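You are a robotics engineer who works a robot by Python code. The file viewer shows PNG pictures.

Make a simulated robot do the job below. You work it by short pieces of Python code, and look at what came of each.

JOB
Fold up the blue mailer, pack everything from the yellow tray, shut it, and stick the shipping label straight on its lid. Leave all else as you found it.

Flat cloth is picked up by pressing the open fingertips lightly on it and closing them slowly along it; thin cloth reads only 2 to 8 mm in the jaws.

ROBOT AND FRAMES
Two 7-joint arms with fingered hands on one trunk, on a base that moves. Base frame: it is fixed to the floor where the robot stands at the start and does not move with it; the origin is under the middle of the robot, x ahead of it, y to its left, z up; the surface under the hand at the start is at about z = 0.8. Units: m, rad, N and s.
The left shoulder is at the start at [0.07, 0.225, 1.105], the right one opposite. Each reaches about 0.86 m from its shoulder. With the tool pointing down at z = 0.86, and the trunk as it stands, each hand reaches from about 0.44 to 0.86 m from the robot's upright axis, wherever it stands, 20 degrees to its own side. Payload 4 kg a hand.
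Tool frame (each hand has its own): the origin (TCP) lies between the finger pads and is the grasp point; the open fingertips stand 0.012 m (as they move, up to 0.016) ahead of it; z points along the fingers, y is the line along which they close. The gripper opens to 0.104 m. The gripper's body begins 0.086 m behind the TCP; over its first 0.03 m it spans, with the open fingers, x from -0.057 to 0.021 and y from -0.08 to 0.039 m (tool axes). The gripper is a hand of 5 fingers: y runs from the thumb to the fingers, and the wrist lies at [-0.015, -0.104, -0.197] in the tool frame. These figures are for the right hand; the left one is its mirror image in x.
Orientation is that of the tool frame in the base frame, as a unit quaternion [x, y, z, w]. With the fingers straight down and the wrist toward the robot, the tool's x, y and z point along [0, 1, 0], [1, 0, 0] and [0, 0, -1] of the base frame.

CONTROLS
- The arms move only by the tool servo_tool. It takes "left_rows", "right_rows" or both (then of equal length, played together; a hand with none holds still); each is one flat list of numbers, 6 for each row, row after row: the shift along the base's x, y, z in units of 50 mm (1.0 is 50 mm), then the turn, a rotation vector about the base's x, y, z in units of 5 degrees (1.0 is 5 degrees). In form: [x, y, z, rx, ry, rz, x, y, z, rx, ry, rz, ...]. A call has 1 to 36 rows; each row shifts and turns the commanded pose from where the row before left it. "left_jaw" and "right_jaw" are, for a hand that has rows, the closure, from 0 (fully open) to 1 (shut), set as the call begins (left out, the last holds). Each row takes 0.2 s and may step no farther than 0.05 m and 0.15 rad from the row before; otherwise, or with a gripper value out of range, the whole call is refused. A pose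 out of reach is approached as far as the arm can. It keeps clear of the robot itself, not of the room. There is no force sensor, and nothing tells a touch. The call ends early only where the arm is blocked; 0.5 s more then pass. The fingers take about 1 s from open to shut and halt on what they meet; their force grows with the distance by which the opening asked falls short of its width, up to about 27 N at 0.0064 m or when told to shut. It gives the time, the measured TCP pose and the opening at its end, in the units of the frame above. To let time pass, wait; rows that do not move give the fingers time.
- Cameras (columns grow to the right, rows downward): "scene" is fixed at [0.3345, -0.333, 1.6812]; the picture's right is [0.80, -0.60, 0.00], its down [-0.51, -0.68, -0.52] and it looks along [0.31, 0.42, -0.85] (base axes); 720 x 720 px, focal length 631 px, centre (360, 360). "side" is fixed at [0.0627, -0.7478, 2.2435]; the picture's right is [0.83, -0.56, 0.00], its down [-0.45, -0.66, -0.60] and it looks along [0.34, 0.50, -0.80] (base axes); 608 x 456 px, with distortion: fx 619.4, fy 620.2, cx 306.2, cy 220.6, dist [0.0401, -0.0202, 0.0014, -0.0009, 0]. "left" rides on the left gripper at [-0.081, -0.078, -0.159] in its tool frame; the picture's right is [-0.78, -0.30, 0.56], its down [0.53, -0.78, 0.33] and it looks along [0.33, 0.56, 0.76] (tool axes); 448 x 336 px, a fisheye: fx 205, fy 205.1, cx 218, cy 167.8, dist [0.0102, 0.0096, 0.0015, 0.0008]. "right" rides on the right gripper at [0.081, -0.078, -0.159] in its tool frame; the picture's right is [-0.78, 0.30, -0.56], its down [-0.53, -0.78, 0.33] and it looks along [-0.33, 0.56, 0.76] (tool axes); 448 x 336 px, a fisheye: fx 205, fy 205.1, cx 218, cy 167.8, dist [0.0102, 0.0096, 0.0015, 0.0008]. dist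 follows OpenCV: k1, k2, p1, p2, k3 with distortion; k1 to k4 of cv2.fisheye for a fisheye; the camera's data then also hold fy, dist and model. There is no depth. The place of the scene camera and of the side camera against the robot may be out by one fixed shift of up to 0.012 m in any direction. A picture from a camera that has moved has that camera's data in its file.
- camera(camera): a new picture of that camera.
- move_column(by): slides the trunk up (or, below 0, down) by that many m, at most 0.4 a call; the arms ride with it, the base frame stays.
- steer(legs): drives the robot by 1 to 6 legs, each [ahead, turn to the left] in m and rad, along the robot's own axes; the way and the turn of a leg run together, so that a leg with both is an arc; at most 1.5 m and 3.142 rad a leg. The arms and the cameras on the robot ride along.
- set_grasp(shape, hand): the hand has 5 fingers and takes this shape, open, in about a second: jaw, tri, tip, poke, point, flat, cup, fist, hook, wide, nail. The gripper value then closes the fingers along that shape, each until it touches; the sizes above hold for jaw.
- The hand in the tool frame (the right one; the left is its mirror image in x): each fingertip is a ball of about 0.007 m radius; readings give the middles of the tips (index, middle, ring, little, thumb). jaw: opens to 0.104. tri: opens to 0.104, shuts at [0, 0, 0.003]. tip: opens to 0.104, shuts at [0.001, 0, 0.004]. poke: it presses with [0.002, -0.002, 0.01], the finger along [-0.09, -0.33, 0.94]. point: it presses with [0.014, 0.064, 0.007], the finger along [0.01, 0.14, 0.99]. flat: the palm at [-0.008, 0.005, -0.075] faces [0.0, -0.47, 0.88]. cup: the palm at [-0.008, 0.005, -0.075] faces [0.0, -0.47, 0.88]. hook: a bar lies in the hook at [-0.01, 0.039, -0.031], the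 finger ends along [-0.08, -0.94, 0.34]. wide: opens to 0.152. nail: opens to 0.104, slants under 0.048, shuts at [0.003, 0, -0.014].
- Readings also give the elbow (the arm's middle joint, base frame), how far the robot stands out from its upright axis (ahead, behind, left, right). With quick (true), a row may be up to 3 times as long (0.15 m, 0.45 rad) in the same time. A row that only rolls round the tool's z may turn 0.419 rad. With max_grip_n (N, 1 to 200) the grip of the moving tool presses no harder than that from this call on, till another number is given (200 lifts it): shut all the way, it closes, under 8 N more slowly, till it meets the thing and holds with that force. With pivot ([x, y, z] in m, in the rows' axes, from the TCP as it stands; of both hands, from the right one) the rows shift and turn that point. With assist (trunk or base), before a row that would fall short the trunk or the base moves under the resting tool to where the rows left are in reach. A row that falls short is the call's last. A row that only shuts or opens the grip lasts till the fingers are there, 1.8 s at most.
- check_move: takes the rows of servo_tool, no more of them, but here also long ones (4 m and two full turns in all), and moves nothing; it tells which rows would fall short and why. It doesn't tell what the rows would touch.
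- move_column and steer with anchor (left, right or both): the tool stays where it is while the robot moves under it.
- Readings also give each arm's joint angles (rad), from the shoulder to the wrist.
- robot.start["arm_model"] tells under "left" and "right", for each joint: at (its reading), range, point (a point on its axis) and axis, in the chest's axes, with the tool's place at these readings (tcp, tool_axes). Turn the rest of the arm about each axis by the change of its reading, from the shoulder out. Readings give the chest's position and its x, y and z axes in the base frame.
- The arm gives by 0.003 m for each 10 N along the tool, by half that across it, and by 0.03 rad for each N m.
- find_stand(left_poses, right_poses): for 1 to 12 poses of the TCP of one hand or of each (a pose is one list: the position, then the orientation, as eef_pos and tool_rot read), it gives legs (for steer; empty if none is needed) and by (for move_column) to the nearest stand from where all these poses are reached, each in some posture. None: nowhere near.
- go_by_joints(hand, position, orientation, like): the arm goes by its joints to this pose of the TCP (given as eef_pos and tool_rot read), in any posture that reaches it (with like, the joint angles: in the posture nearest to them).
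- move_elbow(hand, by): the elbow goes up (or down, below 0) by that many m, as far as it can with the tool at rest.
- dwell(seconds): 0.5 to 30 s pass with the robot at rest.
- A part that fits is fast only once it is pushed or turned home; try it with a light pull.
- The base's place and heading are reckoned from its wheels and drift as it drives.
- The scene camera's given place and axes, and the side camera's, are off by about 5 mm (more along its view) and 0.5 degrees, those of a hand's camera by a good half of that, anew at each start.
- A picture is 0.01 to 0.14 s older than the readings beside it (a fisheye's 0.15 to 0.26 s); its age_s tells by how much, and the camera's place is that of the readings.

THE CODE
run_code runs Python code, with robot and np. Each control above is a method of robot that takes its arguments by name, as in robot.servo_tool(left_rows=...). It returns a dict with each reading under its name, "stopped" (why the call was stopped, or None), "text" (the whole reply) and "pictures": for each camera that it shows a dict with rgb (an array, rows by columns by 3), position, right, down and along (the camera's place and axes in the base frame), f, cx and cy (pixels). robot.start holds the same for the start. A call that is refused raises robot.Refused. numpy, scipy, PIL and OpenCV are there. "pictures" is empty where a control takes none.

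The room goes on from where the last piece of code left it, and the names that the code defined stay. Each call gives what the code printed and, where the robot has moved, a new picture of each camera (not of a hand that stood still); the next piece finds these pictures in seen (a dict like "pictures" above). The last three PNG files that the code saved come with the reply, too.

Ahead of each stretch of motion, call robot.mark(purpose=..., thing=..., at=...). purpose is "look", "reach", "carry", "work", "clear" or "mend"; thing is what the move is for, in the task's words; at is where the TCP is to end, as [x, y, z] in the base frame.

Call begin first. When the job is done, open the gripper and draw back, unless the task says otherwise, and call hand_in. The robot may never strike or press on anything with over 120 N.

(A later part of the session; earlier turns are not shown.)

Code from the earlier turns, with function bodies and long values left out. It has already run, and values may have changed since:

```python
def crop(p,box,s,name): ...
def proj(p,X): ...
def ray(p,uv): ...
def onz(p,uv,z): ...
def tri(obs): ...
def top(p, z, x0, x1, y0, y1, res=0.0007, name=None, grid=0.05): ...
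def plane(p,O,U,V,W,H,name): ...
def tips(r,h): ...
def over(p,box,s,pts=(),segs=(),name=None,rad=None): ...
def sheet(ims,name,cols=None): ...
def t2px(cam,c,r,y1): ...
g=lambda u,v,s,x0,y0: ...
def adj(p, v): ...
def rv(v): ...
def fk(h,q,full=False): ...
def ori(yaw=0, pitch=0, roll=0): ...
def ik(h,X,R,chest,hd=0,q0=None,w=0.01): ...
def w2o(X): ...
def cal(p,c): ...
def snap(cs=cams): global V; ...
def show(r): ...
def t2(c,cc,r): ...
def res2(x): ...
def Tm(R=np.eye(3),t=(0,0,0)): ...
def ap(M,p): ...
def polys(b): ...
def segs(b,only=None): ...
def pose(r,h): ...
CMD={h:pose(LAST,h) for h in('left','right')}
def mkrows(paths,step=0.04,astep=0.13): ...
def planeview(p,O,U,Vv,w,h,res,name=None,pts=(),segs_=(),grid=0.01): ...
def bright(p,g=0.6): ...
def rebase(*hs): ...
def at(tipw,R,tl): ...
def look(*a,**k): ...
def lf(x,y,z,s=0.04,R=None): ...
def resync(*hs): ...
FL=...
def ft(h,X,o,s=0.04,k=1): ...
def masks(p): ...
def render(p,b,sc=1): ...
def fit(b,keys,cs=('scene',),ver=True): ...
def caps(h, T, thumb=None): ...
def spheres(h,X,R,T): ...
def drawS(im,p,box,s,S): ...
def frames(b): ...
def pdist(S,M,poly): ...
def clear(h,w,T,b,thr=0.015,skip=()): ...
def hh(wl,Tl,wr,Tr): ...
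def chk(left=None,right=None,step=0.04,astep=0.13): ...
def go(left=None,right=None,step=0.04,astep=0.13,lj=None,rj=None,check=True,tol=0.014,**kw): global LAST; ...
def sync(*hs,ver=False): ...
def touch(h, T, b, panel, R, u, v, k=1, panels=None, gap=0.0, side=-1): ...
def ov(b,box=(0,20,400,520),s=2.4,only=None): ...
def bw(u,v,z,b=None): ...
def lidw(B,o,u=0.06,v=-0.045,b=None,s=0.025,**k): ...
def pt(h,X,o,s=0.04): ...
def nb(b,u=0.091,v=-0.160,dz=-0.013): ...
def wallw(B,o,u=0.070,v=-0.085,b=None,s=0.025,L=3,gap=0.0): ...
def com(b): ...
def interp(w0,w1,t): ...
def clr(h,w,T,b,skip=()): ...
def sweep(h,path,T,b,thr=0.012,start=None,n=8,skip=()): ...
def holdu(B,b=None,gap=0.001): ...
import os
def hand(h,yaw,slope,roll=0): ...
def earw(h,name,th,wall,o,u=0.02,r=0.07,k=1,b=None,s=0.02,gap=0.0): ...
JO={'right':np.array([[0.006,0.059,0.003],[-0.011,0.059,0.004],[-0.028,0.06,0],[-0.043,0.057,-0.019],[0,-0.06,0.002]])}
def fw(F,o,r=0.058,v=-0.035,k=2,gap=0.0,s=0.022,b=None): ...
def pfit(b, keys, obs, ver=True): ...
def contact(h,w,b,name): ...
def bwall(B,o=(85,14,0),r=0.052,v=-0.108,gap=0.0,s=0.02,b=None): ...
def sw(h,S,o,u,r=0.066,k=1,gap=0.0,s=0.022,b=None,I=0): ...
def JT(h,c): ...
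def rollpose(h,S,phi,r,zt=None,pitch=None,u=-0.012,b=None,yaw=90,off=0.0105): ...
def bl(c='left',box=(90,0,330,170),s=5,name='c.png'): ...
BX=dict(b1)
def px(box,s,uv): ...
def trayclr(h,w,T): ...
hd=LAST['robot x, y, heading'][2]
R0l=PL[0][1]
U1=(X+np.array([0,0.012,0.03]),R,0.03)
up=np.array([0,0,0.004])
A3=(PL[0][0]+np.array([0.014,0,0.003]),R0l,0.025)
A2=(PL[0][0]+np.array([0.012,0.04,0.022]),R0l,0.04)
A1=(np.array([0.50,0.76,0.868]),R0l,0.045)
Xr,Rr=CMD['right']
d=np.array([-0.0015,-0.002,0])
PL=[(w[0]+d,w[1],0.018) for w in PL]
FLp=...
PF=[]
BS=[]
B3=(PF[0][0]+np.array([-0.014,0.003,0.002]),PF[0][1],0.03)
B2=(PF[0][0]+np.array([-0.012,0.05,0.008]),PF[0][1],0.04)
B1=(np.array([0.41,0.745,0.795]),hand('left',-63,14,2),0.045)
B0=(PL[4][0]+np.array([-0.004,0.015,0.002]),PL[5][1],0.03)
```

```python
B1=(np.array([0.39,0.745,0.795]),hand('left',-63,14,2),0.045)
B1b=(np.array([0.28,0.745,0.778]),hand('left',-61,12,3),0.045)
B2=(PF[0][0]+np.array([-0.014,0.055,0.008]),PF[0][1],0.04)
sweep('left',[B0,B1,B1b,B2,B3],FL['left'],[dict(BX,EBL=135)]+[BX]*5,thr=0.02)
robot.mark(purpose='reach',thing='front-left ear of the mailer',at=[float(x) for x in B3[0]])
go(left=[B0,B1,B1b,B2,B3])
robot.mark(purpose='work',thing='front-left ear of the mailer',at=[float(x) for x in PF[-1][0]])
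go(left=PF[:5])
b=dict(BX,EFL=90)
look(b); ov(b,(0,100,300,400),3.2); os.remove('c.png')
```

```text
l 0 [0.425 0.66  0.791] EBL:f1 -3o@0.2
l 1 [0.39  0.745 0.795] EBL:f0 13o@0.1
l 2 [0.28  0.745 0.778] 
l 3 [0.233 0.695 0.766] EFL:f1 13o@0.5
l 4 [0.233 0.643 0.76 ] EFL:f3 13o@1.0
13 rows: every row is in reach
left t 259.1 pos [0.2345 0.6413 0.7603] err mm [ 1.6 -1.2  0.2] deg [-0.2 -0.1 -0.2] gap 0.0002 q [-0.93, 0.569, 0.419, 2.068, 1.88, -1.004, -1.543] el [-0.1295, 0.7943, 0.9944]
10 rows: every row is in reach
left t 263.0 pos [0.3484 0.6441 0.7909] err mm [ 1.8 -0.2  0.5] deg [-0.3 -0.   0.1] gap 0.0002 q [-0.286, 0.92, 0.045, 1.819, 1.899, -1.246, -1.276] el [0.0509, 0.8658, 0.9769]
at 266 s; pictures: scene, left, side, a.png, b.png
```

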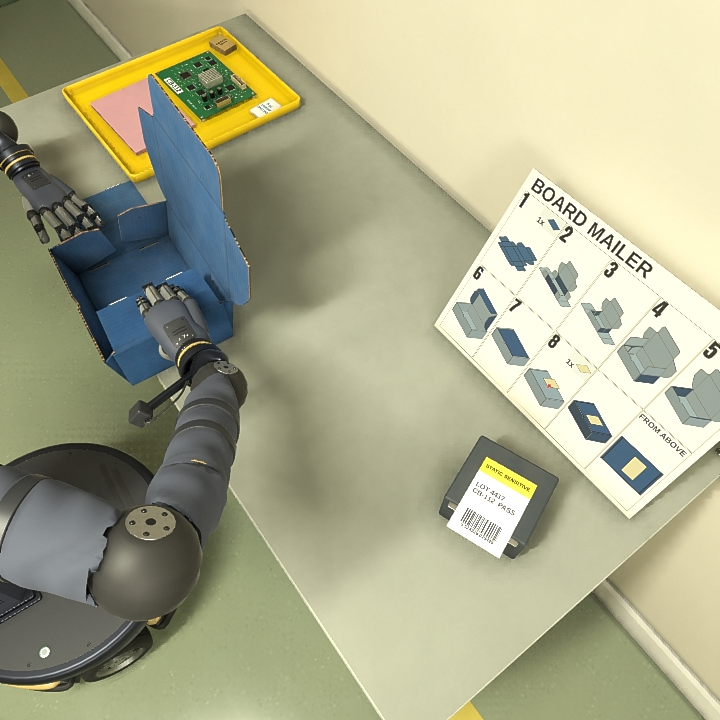

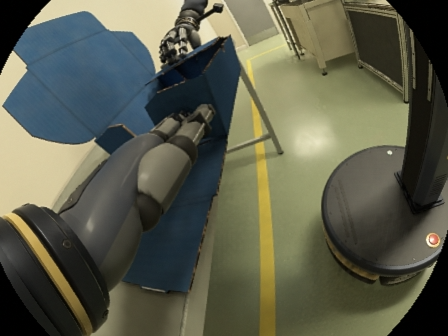

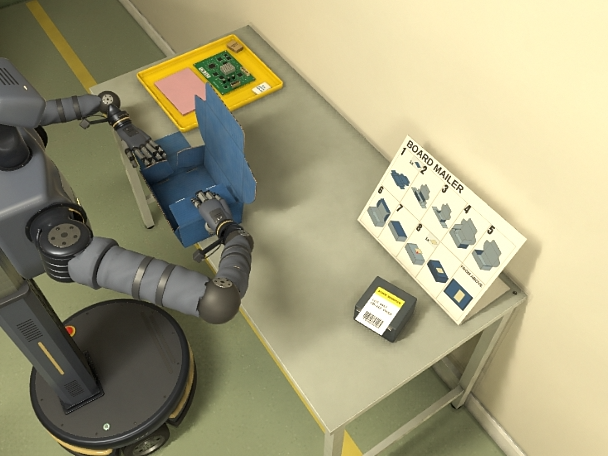

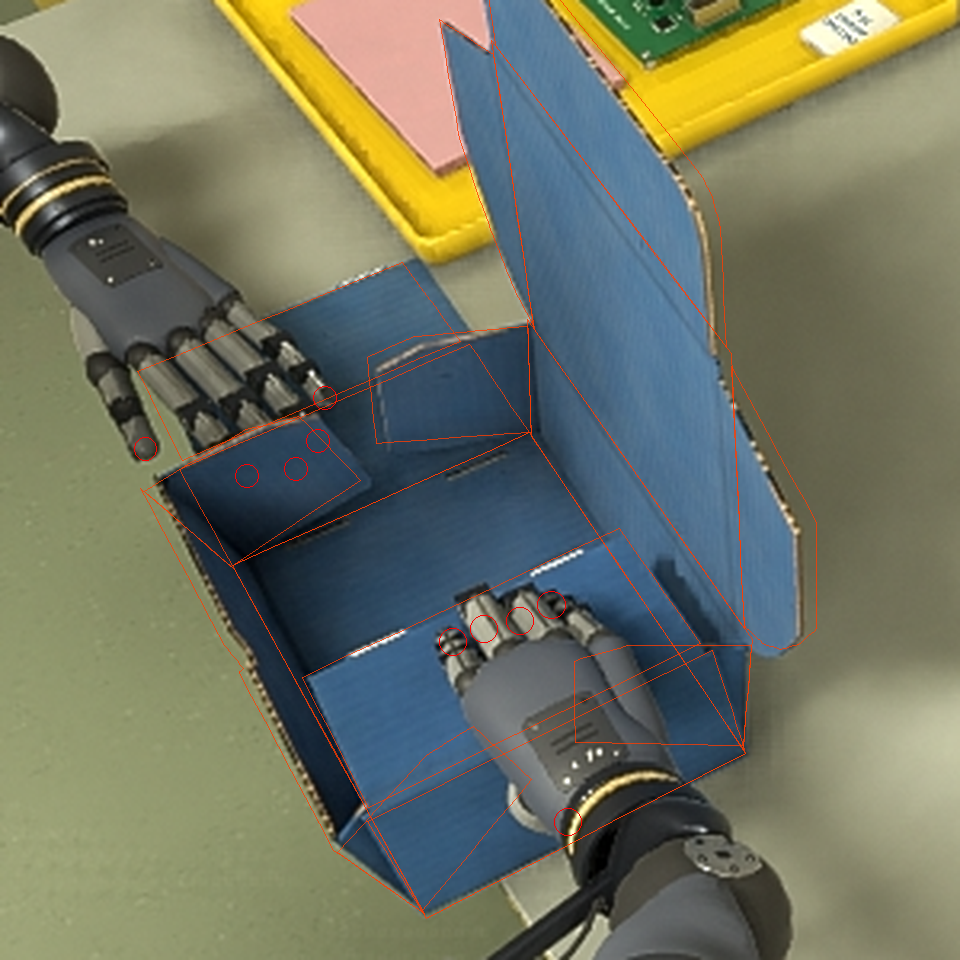

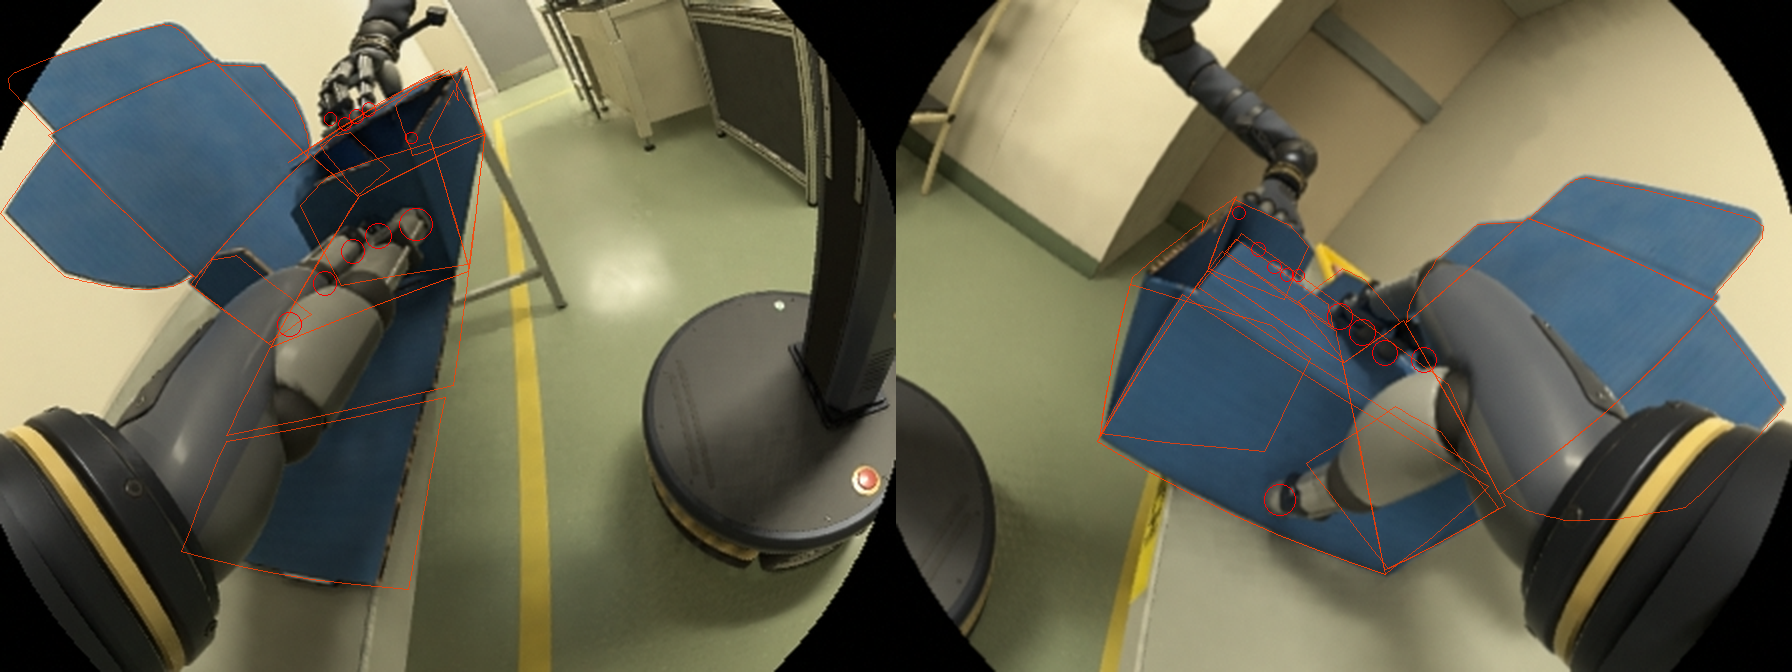

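```python
def sc(uv,box=(0,100),s=3.2): return px(box,s,uv)
obs=[('scene','floor',(-0.0896,-0.1345),sc((430,912))),('scene','floor',(0.0896,-0.1345),sc((745,750))),('scene','IL',(0.0835,0.082),sc((412,259))),('scene','B',(0.0833,0.1315),sc((528,325))),
('scene','F',(-0.082,0.1315),sc((158,478))),('scene','F',(-0.082,-0.1315),sc((335,838))),('scene','EFL',(-0.003,0.085),sc((372,486))),('scene','EBL',(0.003,0.085),sc((388,449))),('scene','EBL',(0.064,0.085),sc((376,368))),
('scene','floor',(0.0896,0.1315),sc((534,432))),('left','IL',(-0.0835,0.082),px((0,0),2,(378,584)))]
b=pfit(dict(BX,EFL=90),['x','y','yaw','F','B','EFL','EBL'],obs); BX=dict(b)
PF=[];BS=[]
for th,o,u,r,k in FLp[5:]:
    w,b=earw('left','EFL',th+1,BX['F']-2,(-o[0],o[1],o[2]),u,r,k,s=0.018); PF.append(w); BS.append(b)
sweep('left',PF,FL['left'],[BX]+BS)
go(left=PF)
LAST=robot.dwell(seconds=2)
b=dict(BX,EFL=135)
look(b); ov(b,(0,100,300,400),3.2); os.remove('c.png')
```

```text
{'x': 0.4217, 'y': 0.4171, 'yaw': -3.6043, 'F': 78.1677, 'B': 80.7016, 'EFL': 93.0654, 'EBL': 76.9682} [-0.8  1.1  1.5  1.8  2.4 -0.2  0.4 -1.2 -0.6  0.1  1.2  1.7  1.7 -0.8  0.7  0.3 -1.  -0.2  3.1  0.7  2.7  3.2]
l 0 [0.359 0.619 0.788] EFL:f0 -1o@0.8 | EBL:f3 -2o@1.0
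l 1 [0.351 0.601 0.789] floor:f3 11i@1.0 | F:th 9i@1.0 | EFL:f0 -1o@0.6 | EBL:f3 -5o@0.2 | SL:f3 11i@1.0
4 rows: every row is in reach
left t 269.7 pos [0.3504 0.6016 0.7878] err mm [-0.3  0.2 -0.7] deg [-0.1  0.2  0.3] gap 0.0959 q [-0.007, 0.869, -0.215, 1.723, 1.873, -1.381, -1.054] el [0.1017, 0.8488, 0.9578]
at 275 s; pictures: scene, left, side, a.png, b.png
```

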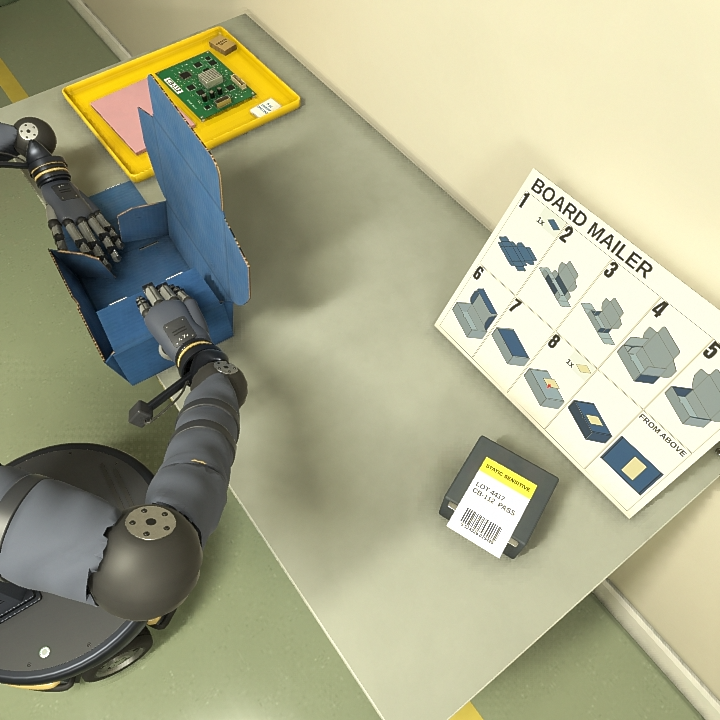

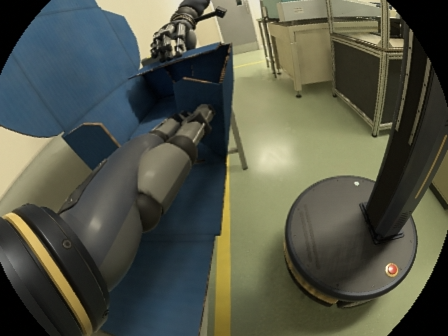

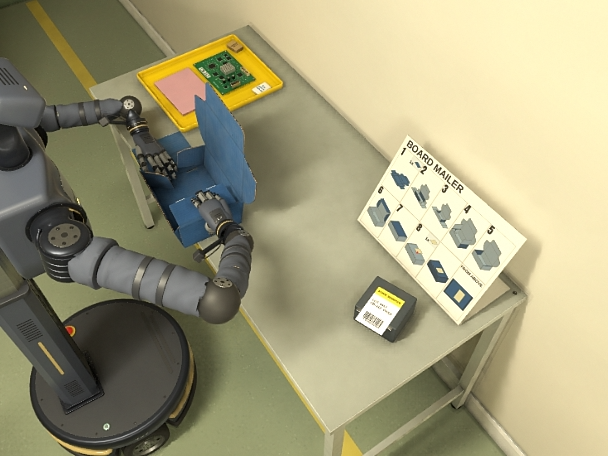

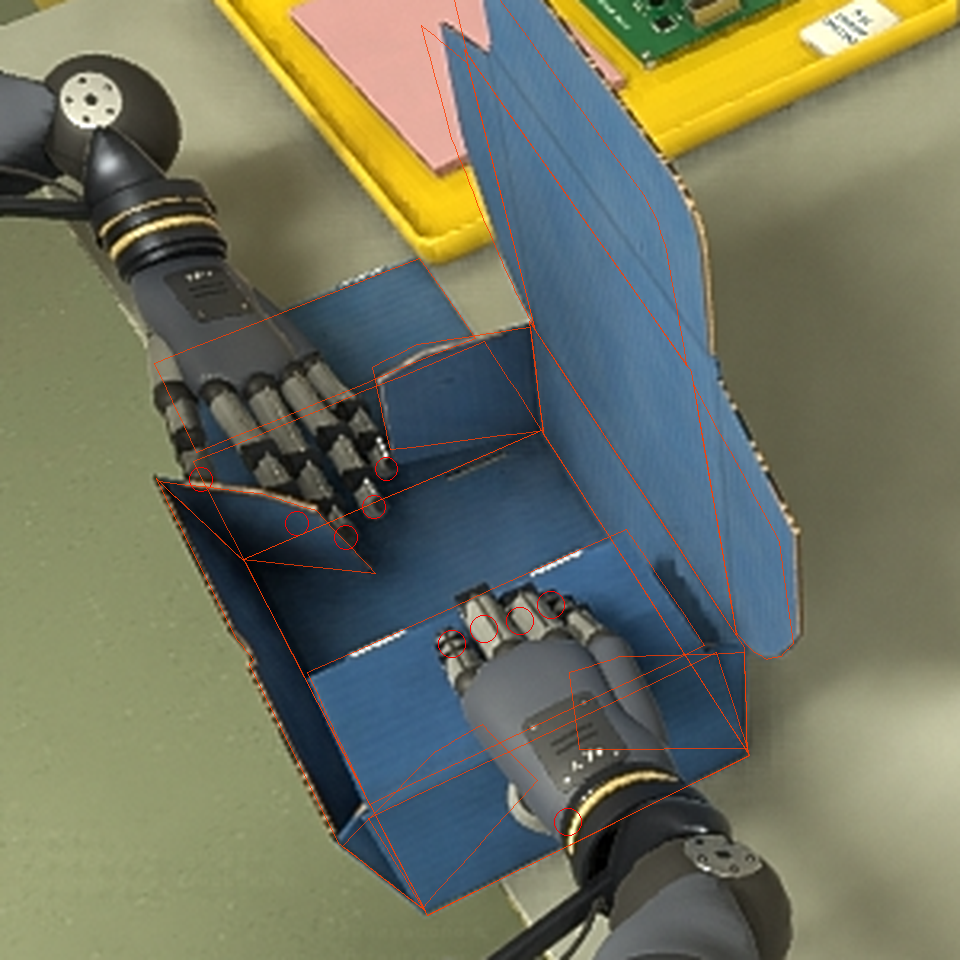

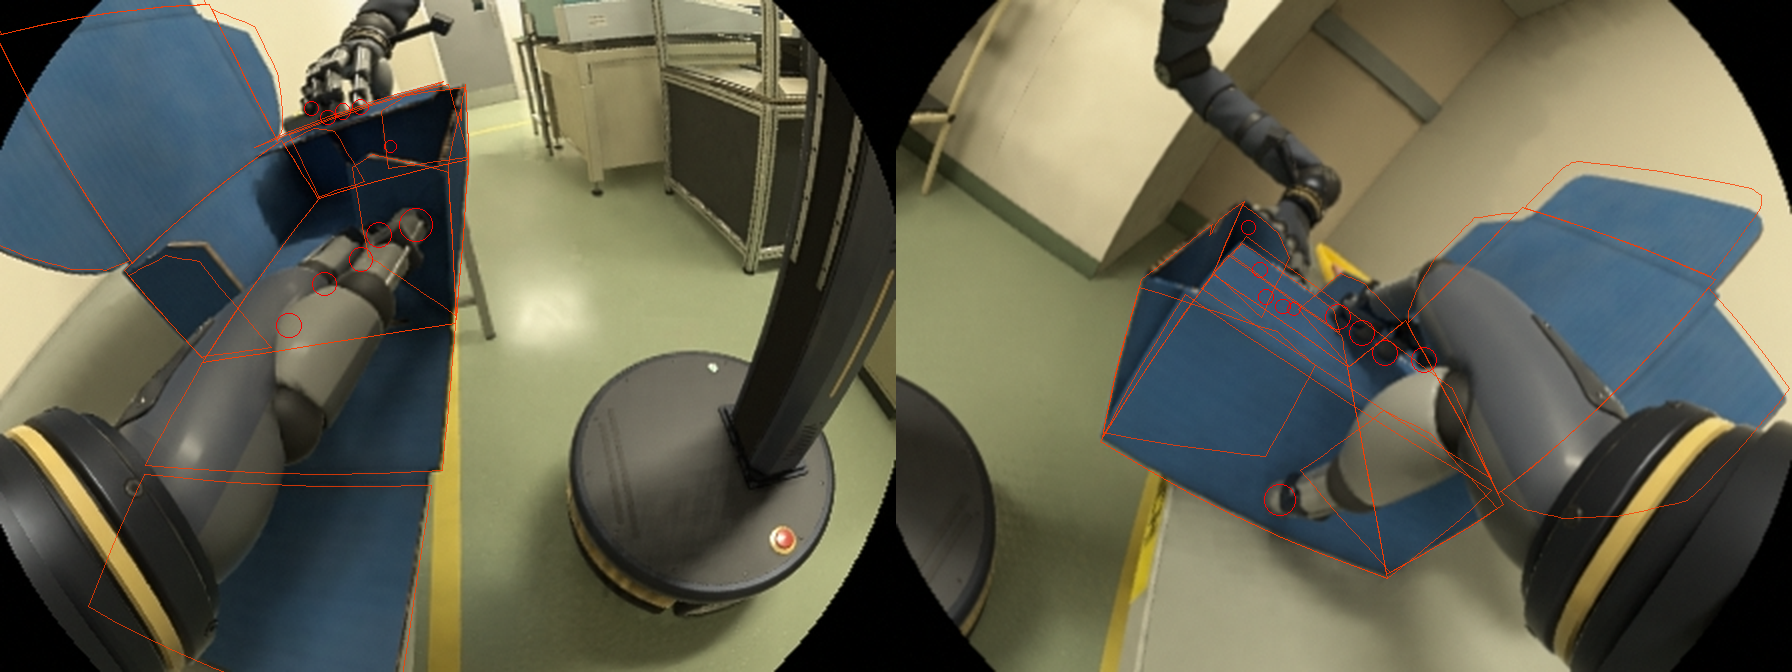

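```python
BX.update(EFL=77,EBL=77,L=1.5,B=79,F=78)
def handle(b,roll,r=0.05,dz=0.0,c=None):
    G=frames(b); top=0.079-0.003*r/0.06
    Pf=ap(G['EFL'],(-top,r,0))+[0,0,0.007]; Pb=ap(G['EBL'],(top,r,0))+[0,0,0.007]
    d=Pb-Pf; sp=np.linalg.norm(d)
    if c is None: c=float(np.clip(1-(sp-0.015)/0.104,0,1))
    T=JT('left',c); R=ori(b['yaw'],0,roll); e=R@(T[0]-T[4]); e/=np.linalg.norm(e); d/=sp
    ax=np.cross(e,d); R=rv(ax/np.linalg.norm(ax)*np.arcsin(np.linalg.norm(ax)))@R
    return ((Pf+Pb)/2-R@(T[0]+T[4])/2+[0,0,dz],R),c
chest=np.array(LAST['chest position'])
for roll in(0,-15,-30,-45):
    w,c=handle(BX,roll); q,e1,e2,el=ik('left',w[0],w[1],chest,hd,LAST['left_joint angles'])
    cl=clr('left',w,JT('left',c),BX)
    print(roll,np.round(w[0],3),round(c,2),np.round(q,2),round(e1,4),round(e2,3),np.round(el,3),{k:(round(v[0]*1e3),v[1]) for k,v in cl.items() if v[0]<0.03})
    be=dict(BX,F=90,B=90); w,c=handle(be,roll); cl=clr('left',w,JT('left',c),be); print('   ',np.round(w[0],3),round(c,2),{k:(round(v[0]*1e3),v[1]) for k,v in cl.items() if v[0]<0.03})
```

```text
0 [0.43  0.563 0.895] 0.05 [ 0.17  0.35 -0.21  2.41  0.18 -1.86  0.44] 0.0 0.0 [0.149 0.707 0.871] {'EFL': (-3, 'th'), 'EBL': (-2, 'f0')}
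    [0.431 0.563 0.887] 0.36 {'WL': (20, 'f1'), 'EFL': (-3, 'th'), 'EBL': (-2, 'f0')}
-15 [0.431 0.563 0.894] 0.05 [ 0.07  0.35  0.    2.39  0.48 -1.72  0.48] 0.0 0.0 [0.121 0.712 0.866] {'EFL': (-3, 'th'), 'EBL': (-2, 'f0')}
    [0.431 0.563 0.886] 0.36 {'WL': (20, 'f1'), 'EFL': (-3, 'th'), 'EBL': (-2, 'f0')}
-30 [0.431 0.563 0.893] 0.05 [-0.02  0.37  0.16  2.32  0.77 -1.54  0.5 ] 0.0 0.0 [0.092 0.723 0.867] {'EFL': (-3, 'th'), 'EBL': (-2, 'f0')}
    [0.431 0.564 0.885] 0.36 {'WL': (22, 'f1'), 'EFL': (-3, 'th'), 'EBL': (-2, 'f0')}
-45 [0.431 0.564 0.892] 0.05 [-0.12  0.43  0.24  2.22  1.06 -1.33  0.5 ] 0.0 0.0 [0.063 0.744 0.876] {'EFL': (-3, 'th'), 'EBL': (-2, 'f0')}
    [0.431 0.564 0.884] 0.36 {'WL': (27, 'f1'), 'EFL': (-3, 'th'), 'EBL': (-2, 'f0')}
at 275 s; pictures: none, as the robot has not moved
```

```python
w90,_=earw('left','EFL',85,78,(-78,15,10),.028,.058,1)
C0=(w90[0]+np.array([0,0.004,0.002]),w90[1],0.03)
C1=(np.array([0.355,0.70,0.83]),hand('left',-70,20,10),0.045)
C2=(np.array([0.385,0.675,0.905]),ori(-45,5,-15),0.045)
wH,cH=handle(BX,-20,dz=0.018)
C3=(wH[0]+np.array([-0.005,0.03,0.012]),ori(-12,0,-20),0.045)
sweep('left',[C0,C1,C2],FL['left'],[dict(BX,EFL=135),dict(BX,EFL=85),BX,BX],thr=0.02)
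sweep('left',[C2,C3,wH],JO['left'],BX,start=C2,thr=0.025)
robot.mark(purpose='reach',thing='left ears of the mailer',at=[float(x) for x in wH[0]])
go(left=[C0,C1,C2])
LAST=robot.set_grasp(shape='jaw',hand='left')
go(left=[C3,wH],lj=cH)
look(BX); ov(BX,(0,100,300,400),3.2); os.remove('c.png')
```

```text
l 0 [0.355 0.654 0.793] floor:f3 16i@0.1 | F:th 10i@0.1 | EFL:f0 -2o@0.2 | EBL:f3 1i@0.2 | SL:f3 14i@0.1 | table:f3 17@0.1
l 1 [0.355 0.7   0.83 ] EFL:f1 8o@0.1
l 2 [0.385 0.675 0.905] 
l 0 [0.385 0.675 0.905] 
l 1 [0.426 0.593 0.924] 
l 2 [0.431 0.563 0.912] EFL:th 15i@1.0 | EBL:f1 15o@1.0
8 rows: every row is in reach
left t 278.6 pos [0.3856 0.6724 0.9066] err mm [ 0.6 -2.6  1.6] deg [-0.  -0.2  0.3] gap 0.0 q [-0.499, 1.227, 0.394, 2.11, 1.754, -1.012, -0.389] el [0.0541, 0.9156, 1.0717]
7 rows: every row is in reach
left t 282.7 pos [0.4326 0.5638 0.9142] err mm [2.1 0.5 2.2] deg [ 0.2 -0.4  0.1] gap 0.0933 q [-0.99, 1.972, 0.571, 2.386, 0.609, -0.703, 1.815] el [0.212, 0.8944, 1.2368]
at 286 s; pictures: scene, left, side, a.png, b.png
```

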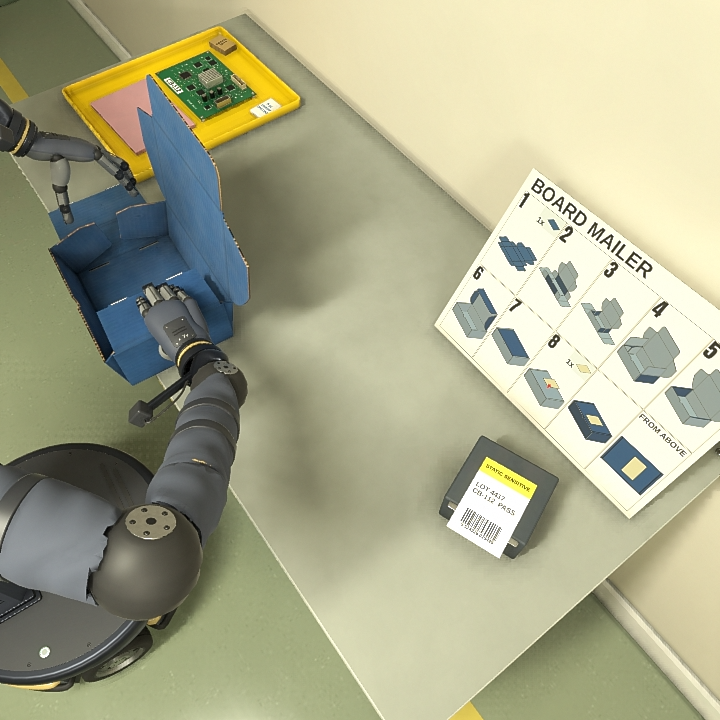

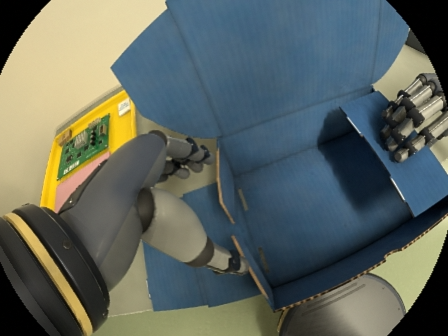

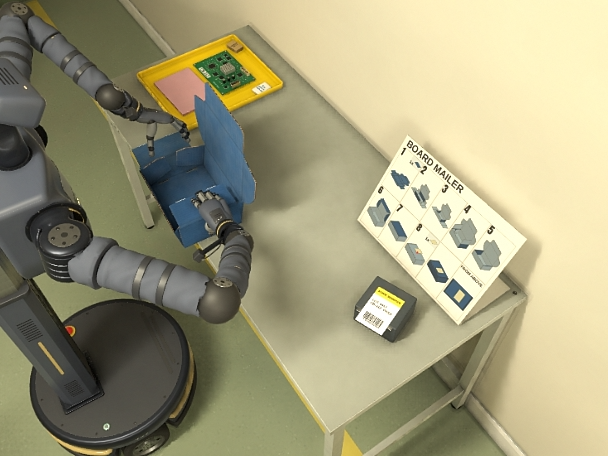

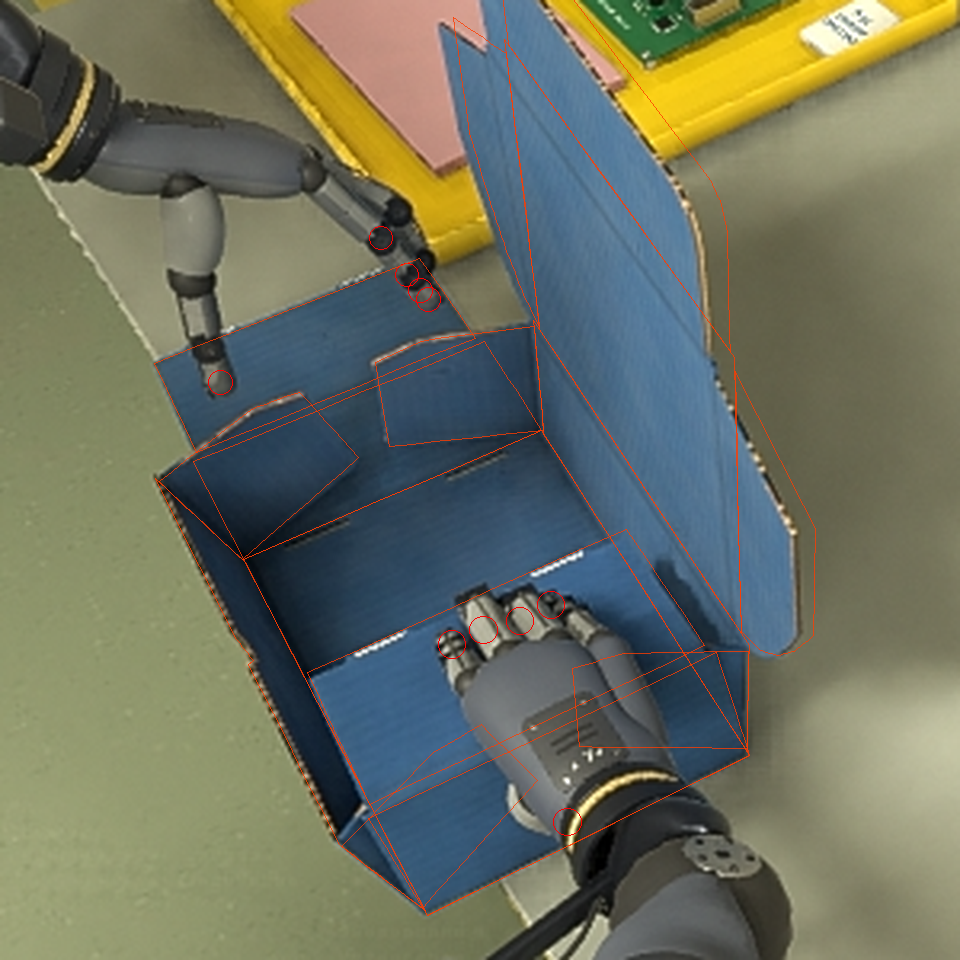

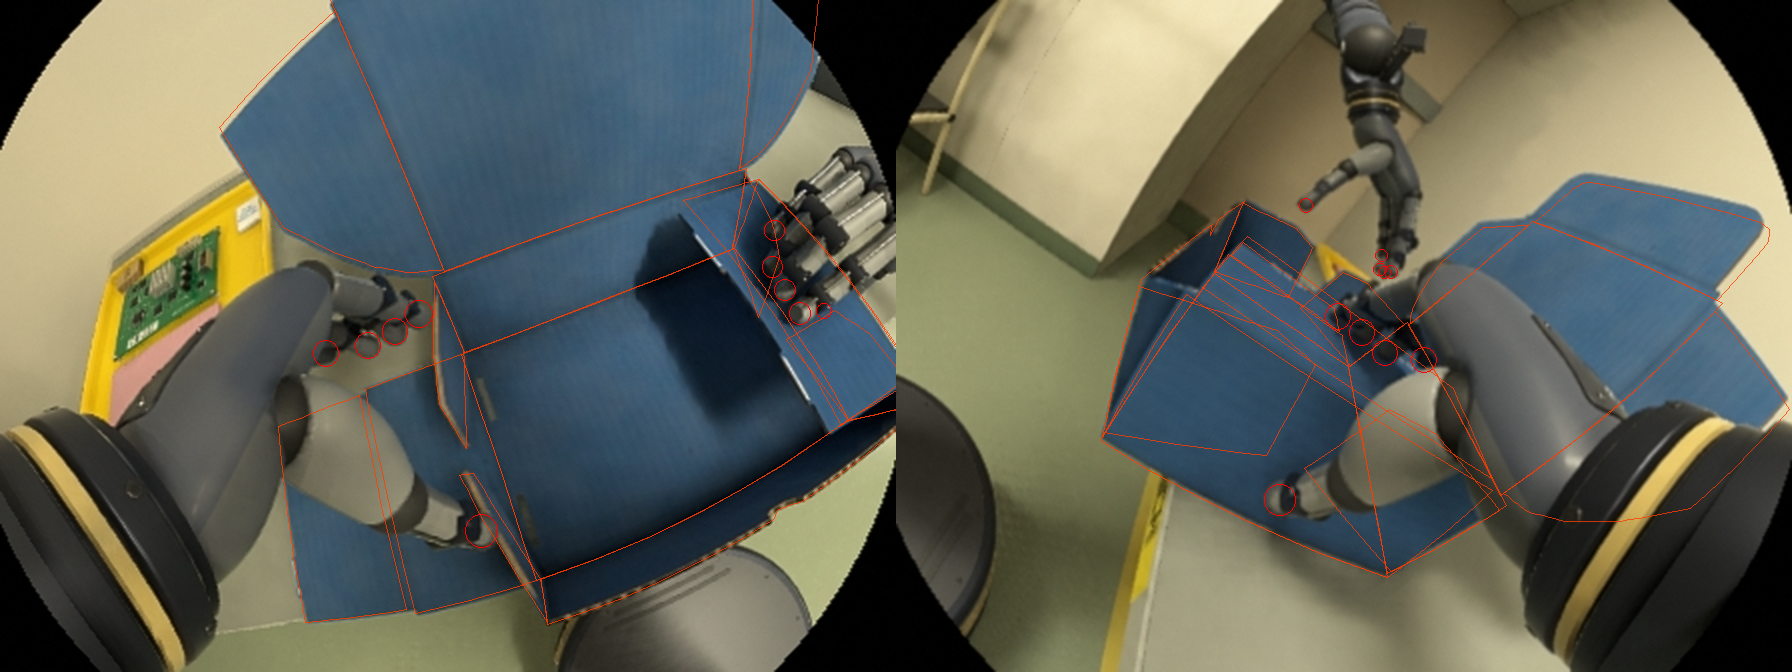

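```python
obs=[('left','IR',(0.0835,-0.082),px((0,0),2,(678,215))),('left','IR',(-0.0835,-0.082),px((0,0),2,(828,433))),('right','IR',(-0.0835,-0.082),px((896,0),2,(1245,240)) if 0 else ((1245-896)/2-.5,240/2-.5)),('scene','IR',(-0.0835,-0.082),sc((312,683)))]
BX=pfit(BX,['SR','IR'],obs); BX.update(B=80,L=2)
wC,cH=handle(BX,-20,dz=-0.003); wC=(wC[0]+np.array([-0.0015,0,0]),wC[1])
robot.mark(purpose='work',thing='left ears of the mailer',at=[float(x) for x in wC[0]])
go(left=[wC+(0.008,)])
G=frames(BX); T=tips(LAST,'left')
print(np.round(ap(np.linalg.inv(G['EFL']),T[4]),4),np.round(ap(np.linalg.inv(G['EBL']),T[:3]),4),LAST['left_fingertips'])
look(BX); ov(BX,(0,100,300,400),3.2); bl('left',(150,110,330,320),5,'c.png')
```

```text
{'SR': 96.1544, 'IR': 83.8016} [-0.5 -2.5  0.5 -0.  -1.9  2.3 -0.7 -2.3]
3 rows: every row is in reach
left t 288.4 pos [0.4299 0.5631 0.8929] err mm [ 1.6 -0.3  2.1] deg [-0.  -0.3  0.1] gap 0.0932 q [-1.021, 2.019, 0.515, 2.37, 0.476, -0.674, 1.939] el [0.2273, 0.8848, 1.2405]
[-0.0819  0.051   0.0002] [[ 0.0831  0.0498  0.0001]
 [ 0.0761  0.053  -0.0154]
 [ 0.0741  0.0576 -0.0318]] [[-0.006, 0.057, 0.0031], [0.0112, 0.0571, 0.0042], [0.0279, 0.0569, 0.0001], [0.044, 0.055, -0.0178], [0.0005, -0.0571, 0.0022]]
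at 291 s; pictures: scene, right, left, side, a.png, b.png, c.png
```

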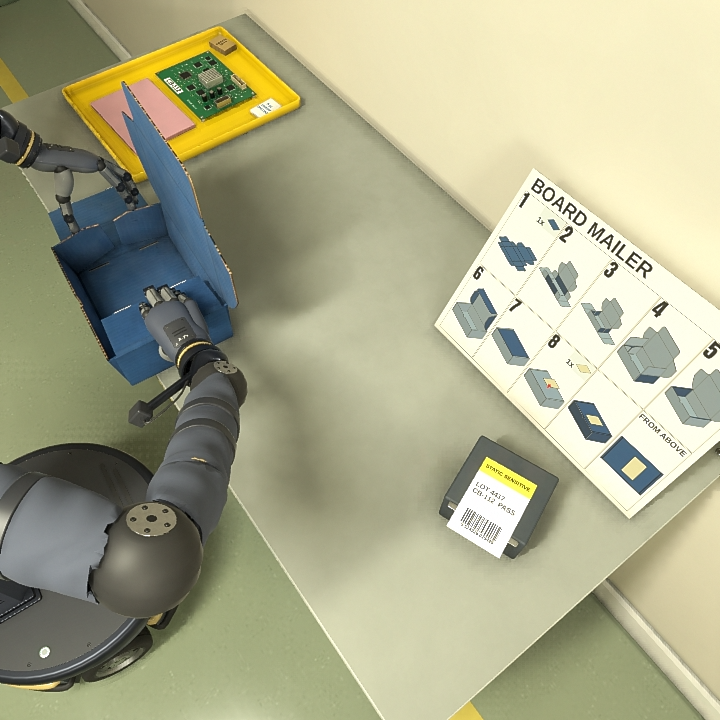

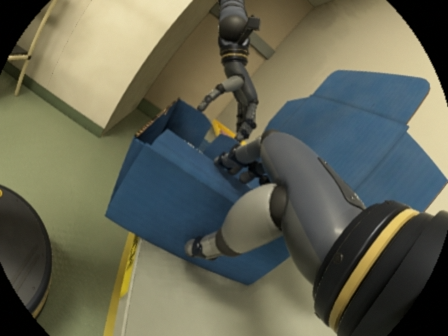

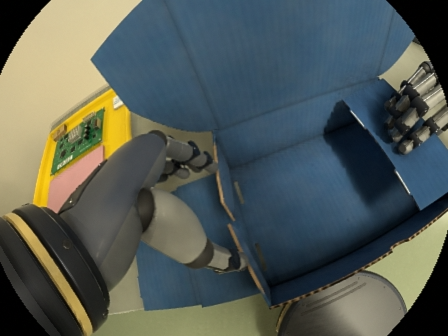

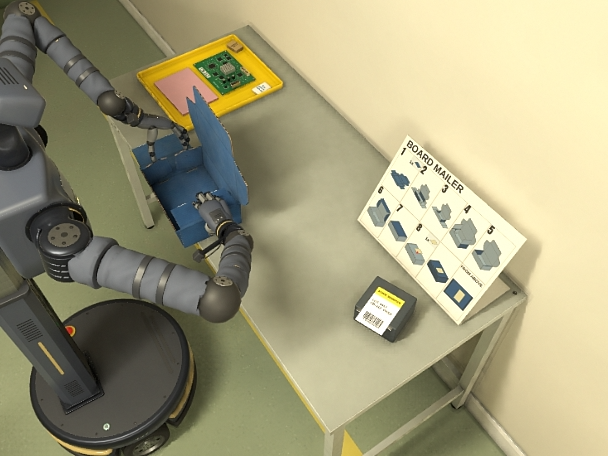

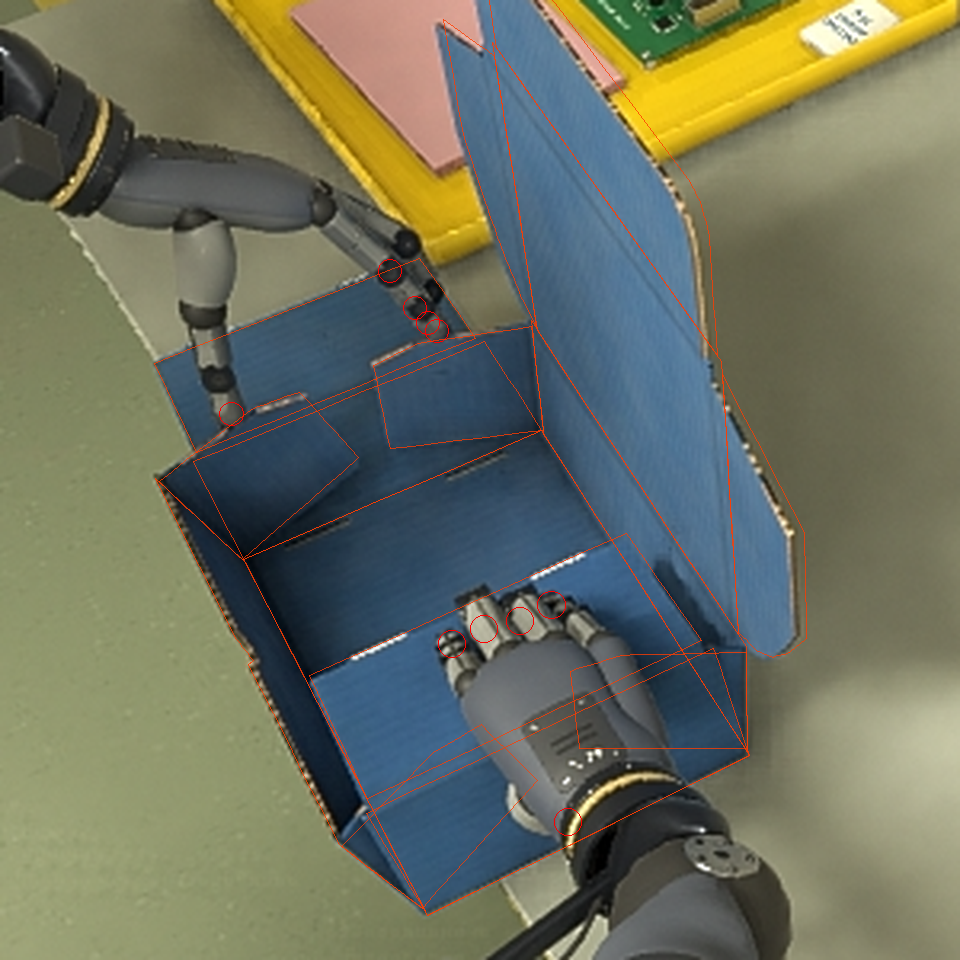

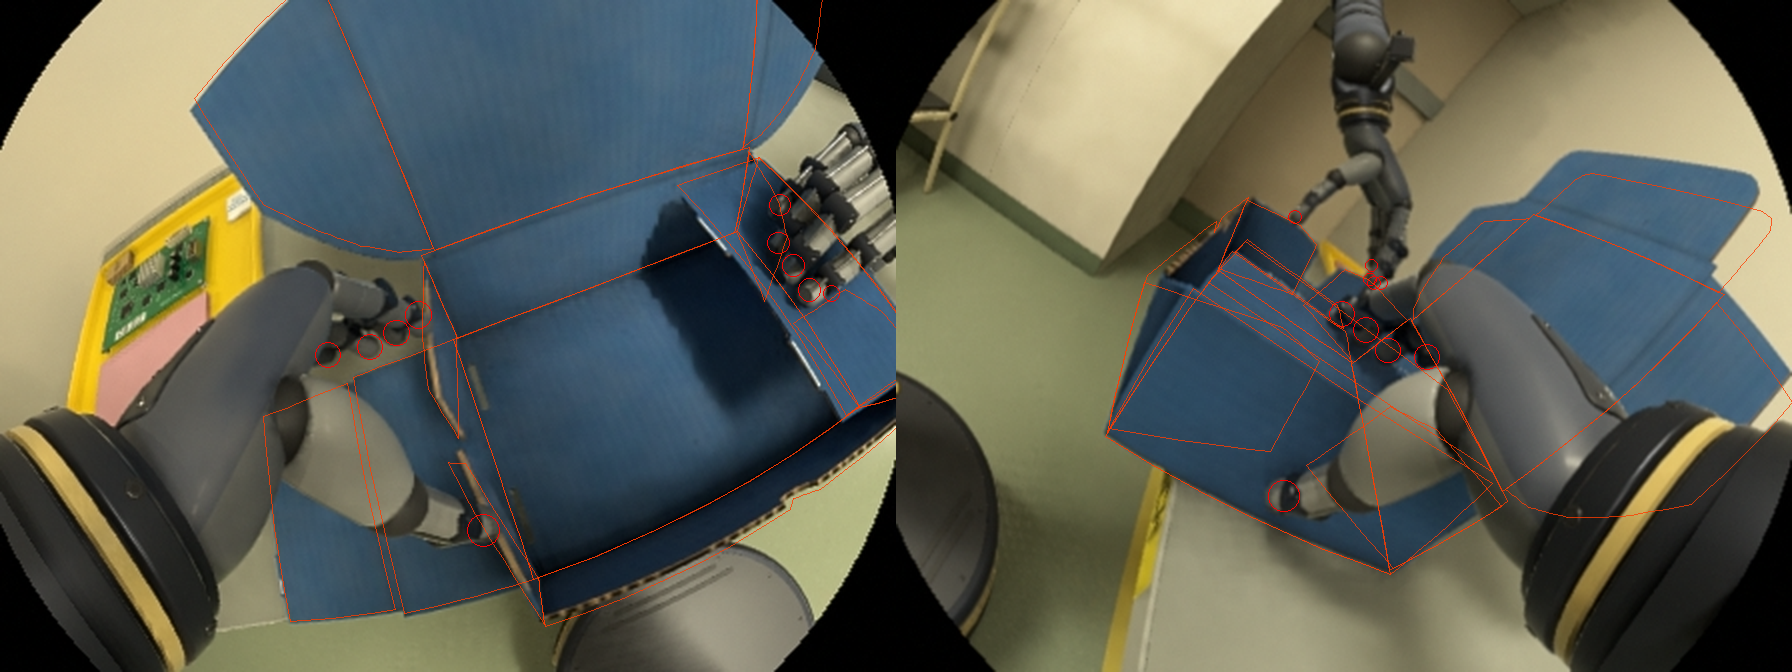

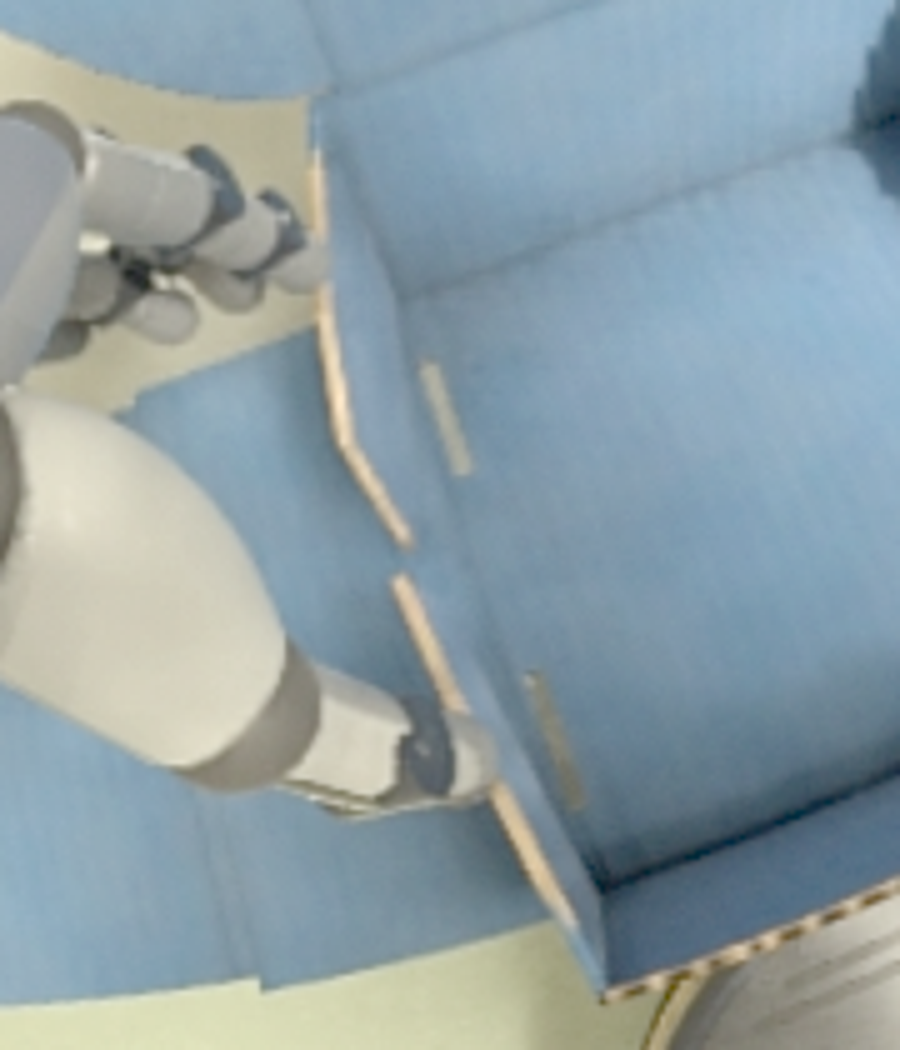

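```python
LAST=robot.dwell(seconds=0.5); show(LAST); print(LAST['right_fingertips'],LAST['left_fingertips'])
look(BX); 
bl('scene',(30,170,270,400),5,'a.png'); bl('left',(190,40,448,320),4,'b.png'); bl('right',(90,80,310,300),5,'c.png')
```

```text
t 293.7 stopped None
left [0.4297, 0.5619, 0.8922] [0.698, 0.695, -0.129, 0.116] gap 0.0919 q [-1.028, 2.021, 0.517, 2.367, 0.478, -0.674, 1.941] el [0.2291, 0.8884, 1.2425]
right [0.4031, 0.3057, 0.8617] [0.015, 0.954, 0.3, 0.004] gap 0.0919 q [1.431, 0.876, -2.087, 1.831, 0.08, 0.538, 0.977] el [0.26, -0.1022, 1.1363]
[[0.0063, 0.0492, 0.0049], [-0.011, 0.0523, 0.0037], [-0.0273, 0.0485, 0.0001], [-0.0431, 0.0477, -0.0149], [-0.0001, -0.0447, 0.0053]] [[-0.0064, 0.0568, 0.0041], [0.0112, 0.0571, 0.0042], [0.0279, 0.0569, 0.0001], [0.044, 0.055, -0.0178], [-0.0017, -0.0533, 0.0017]]
at 296 s; pictures: scene, side, a.png, b.png, c.png
```

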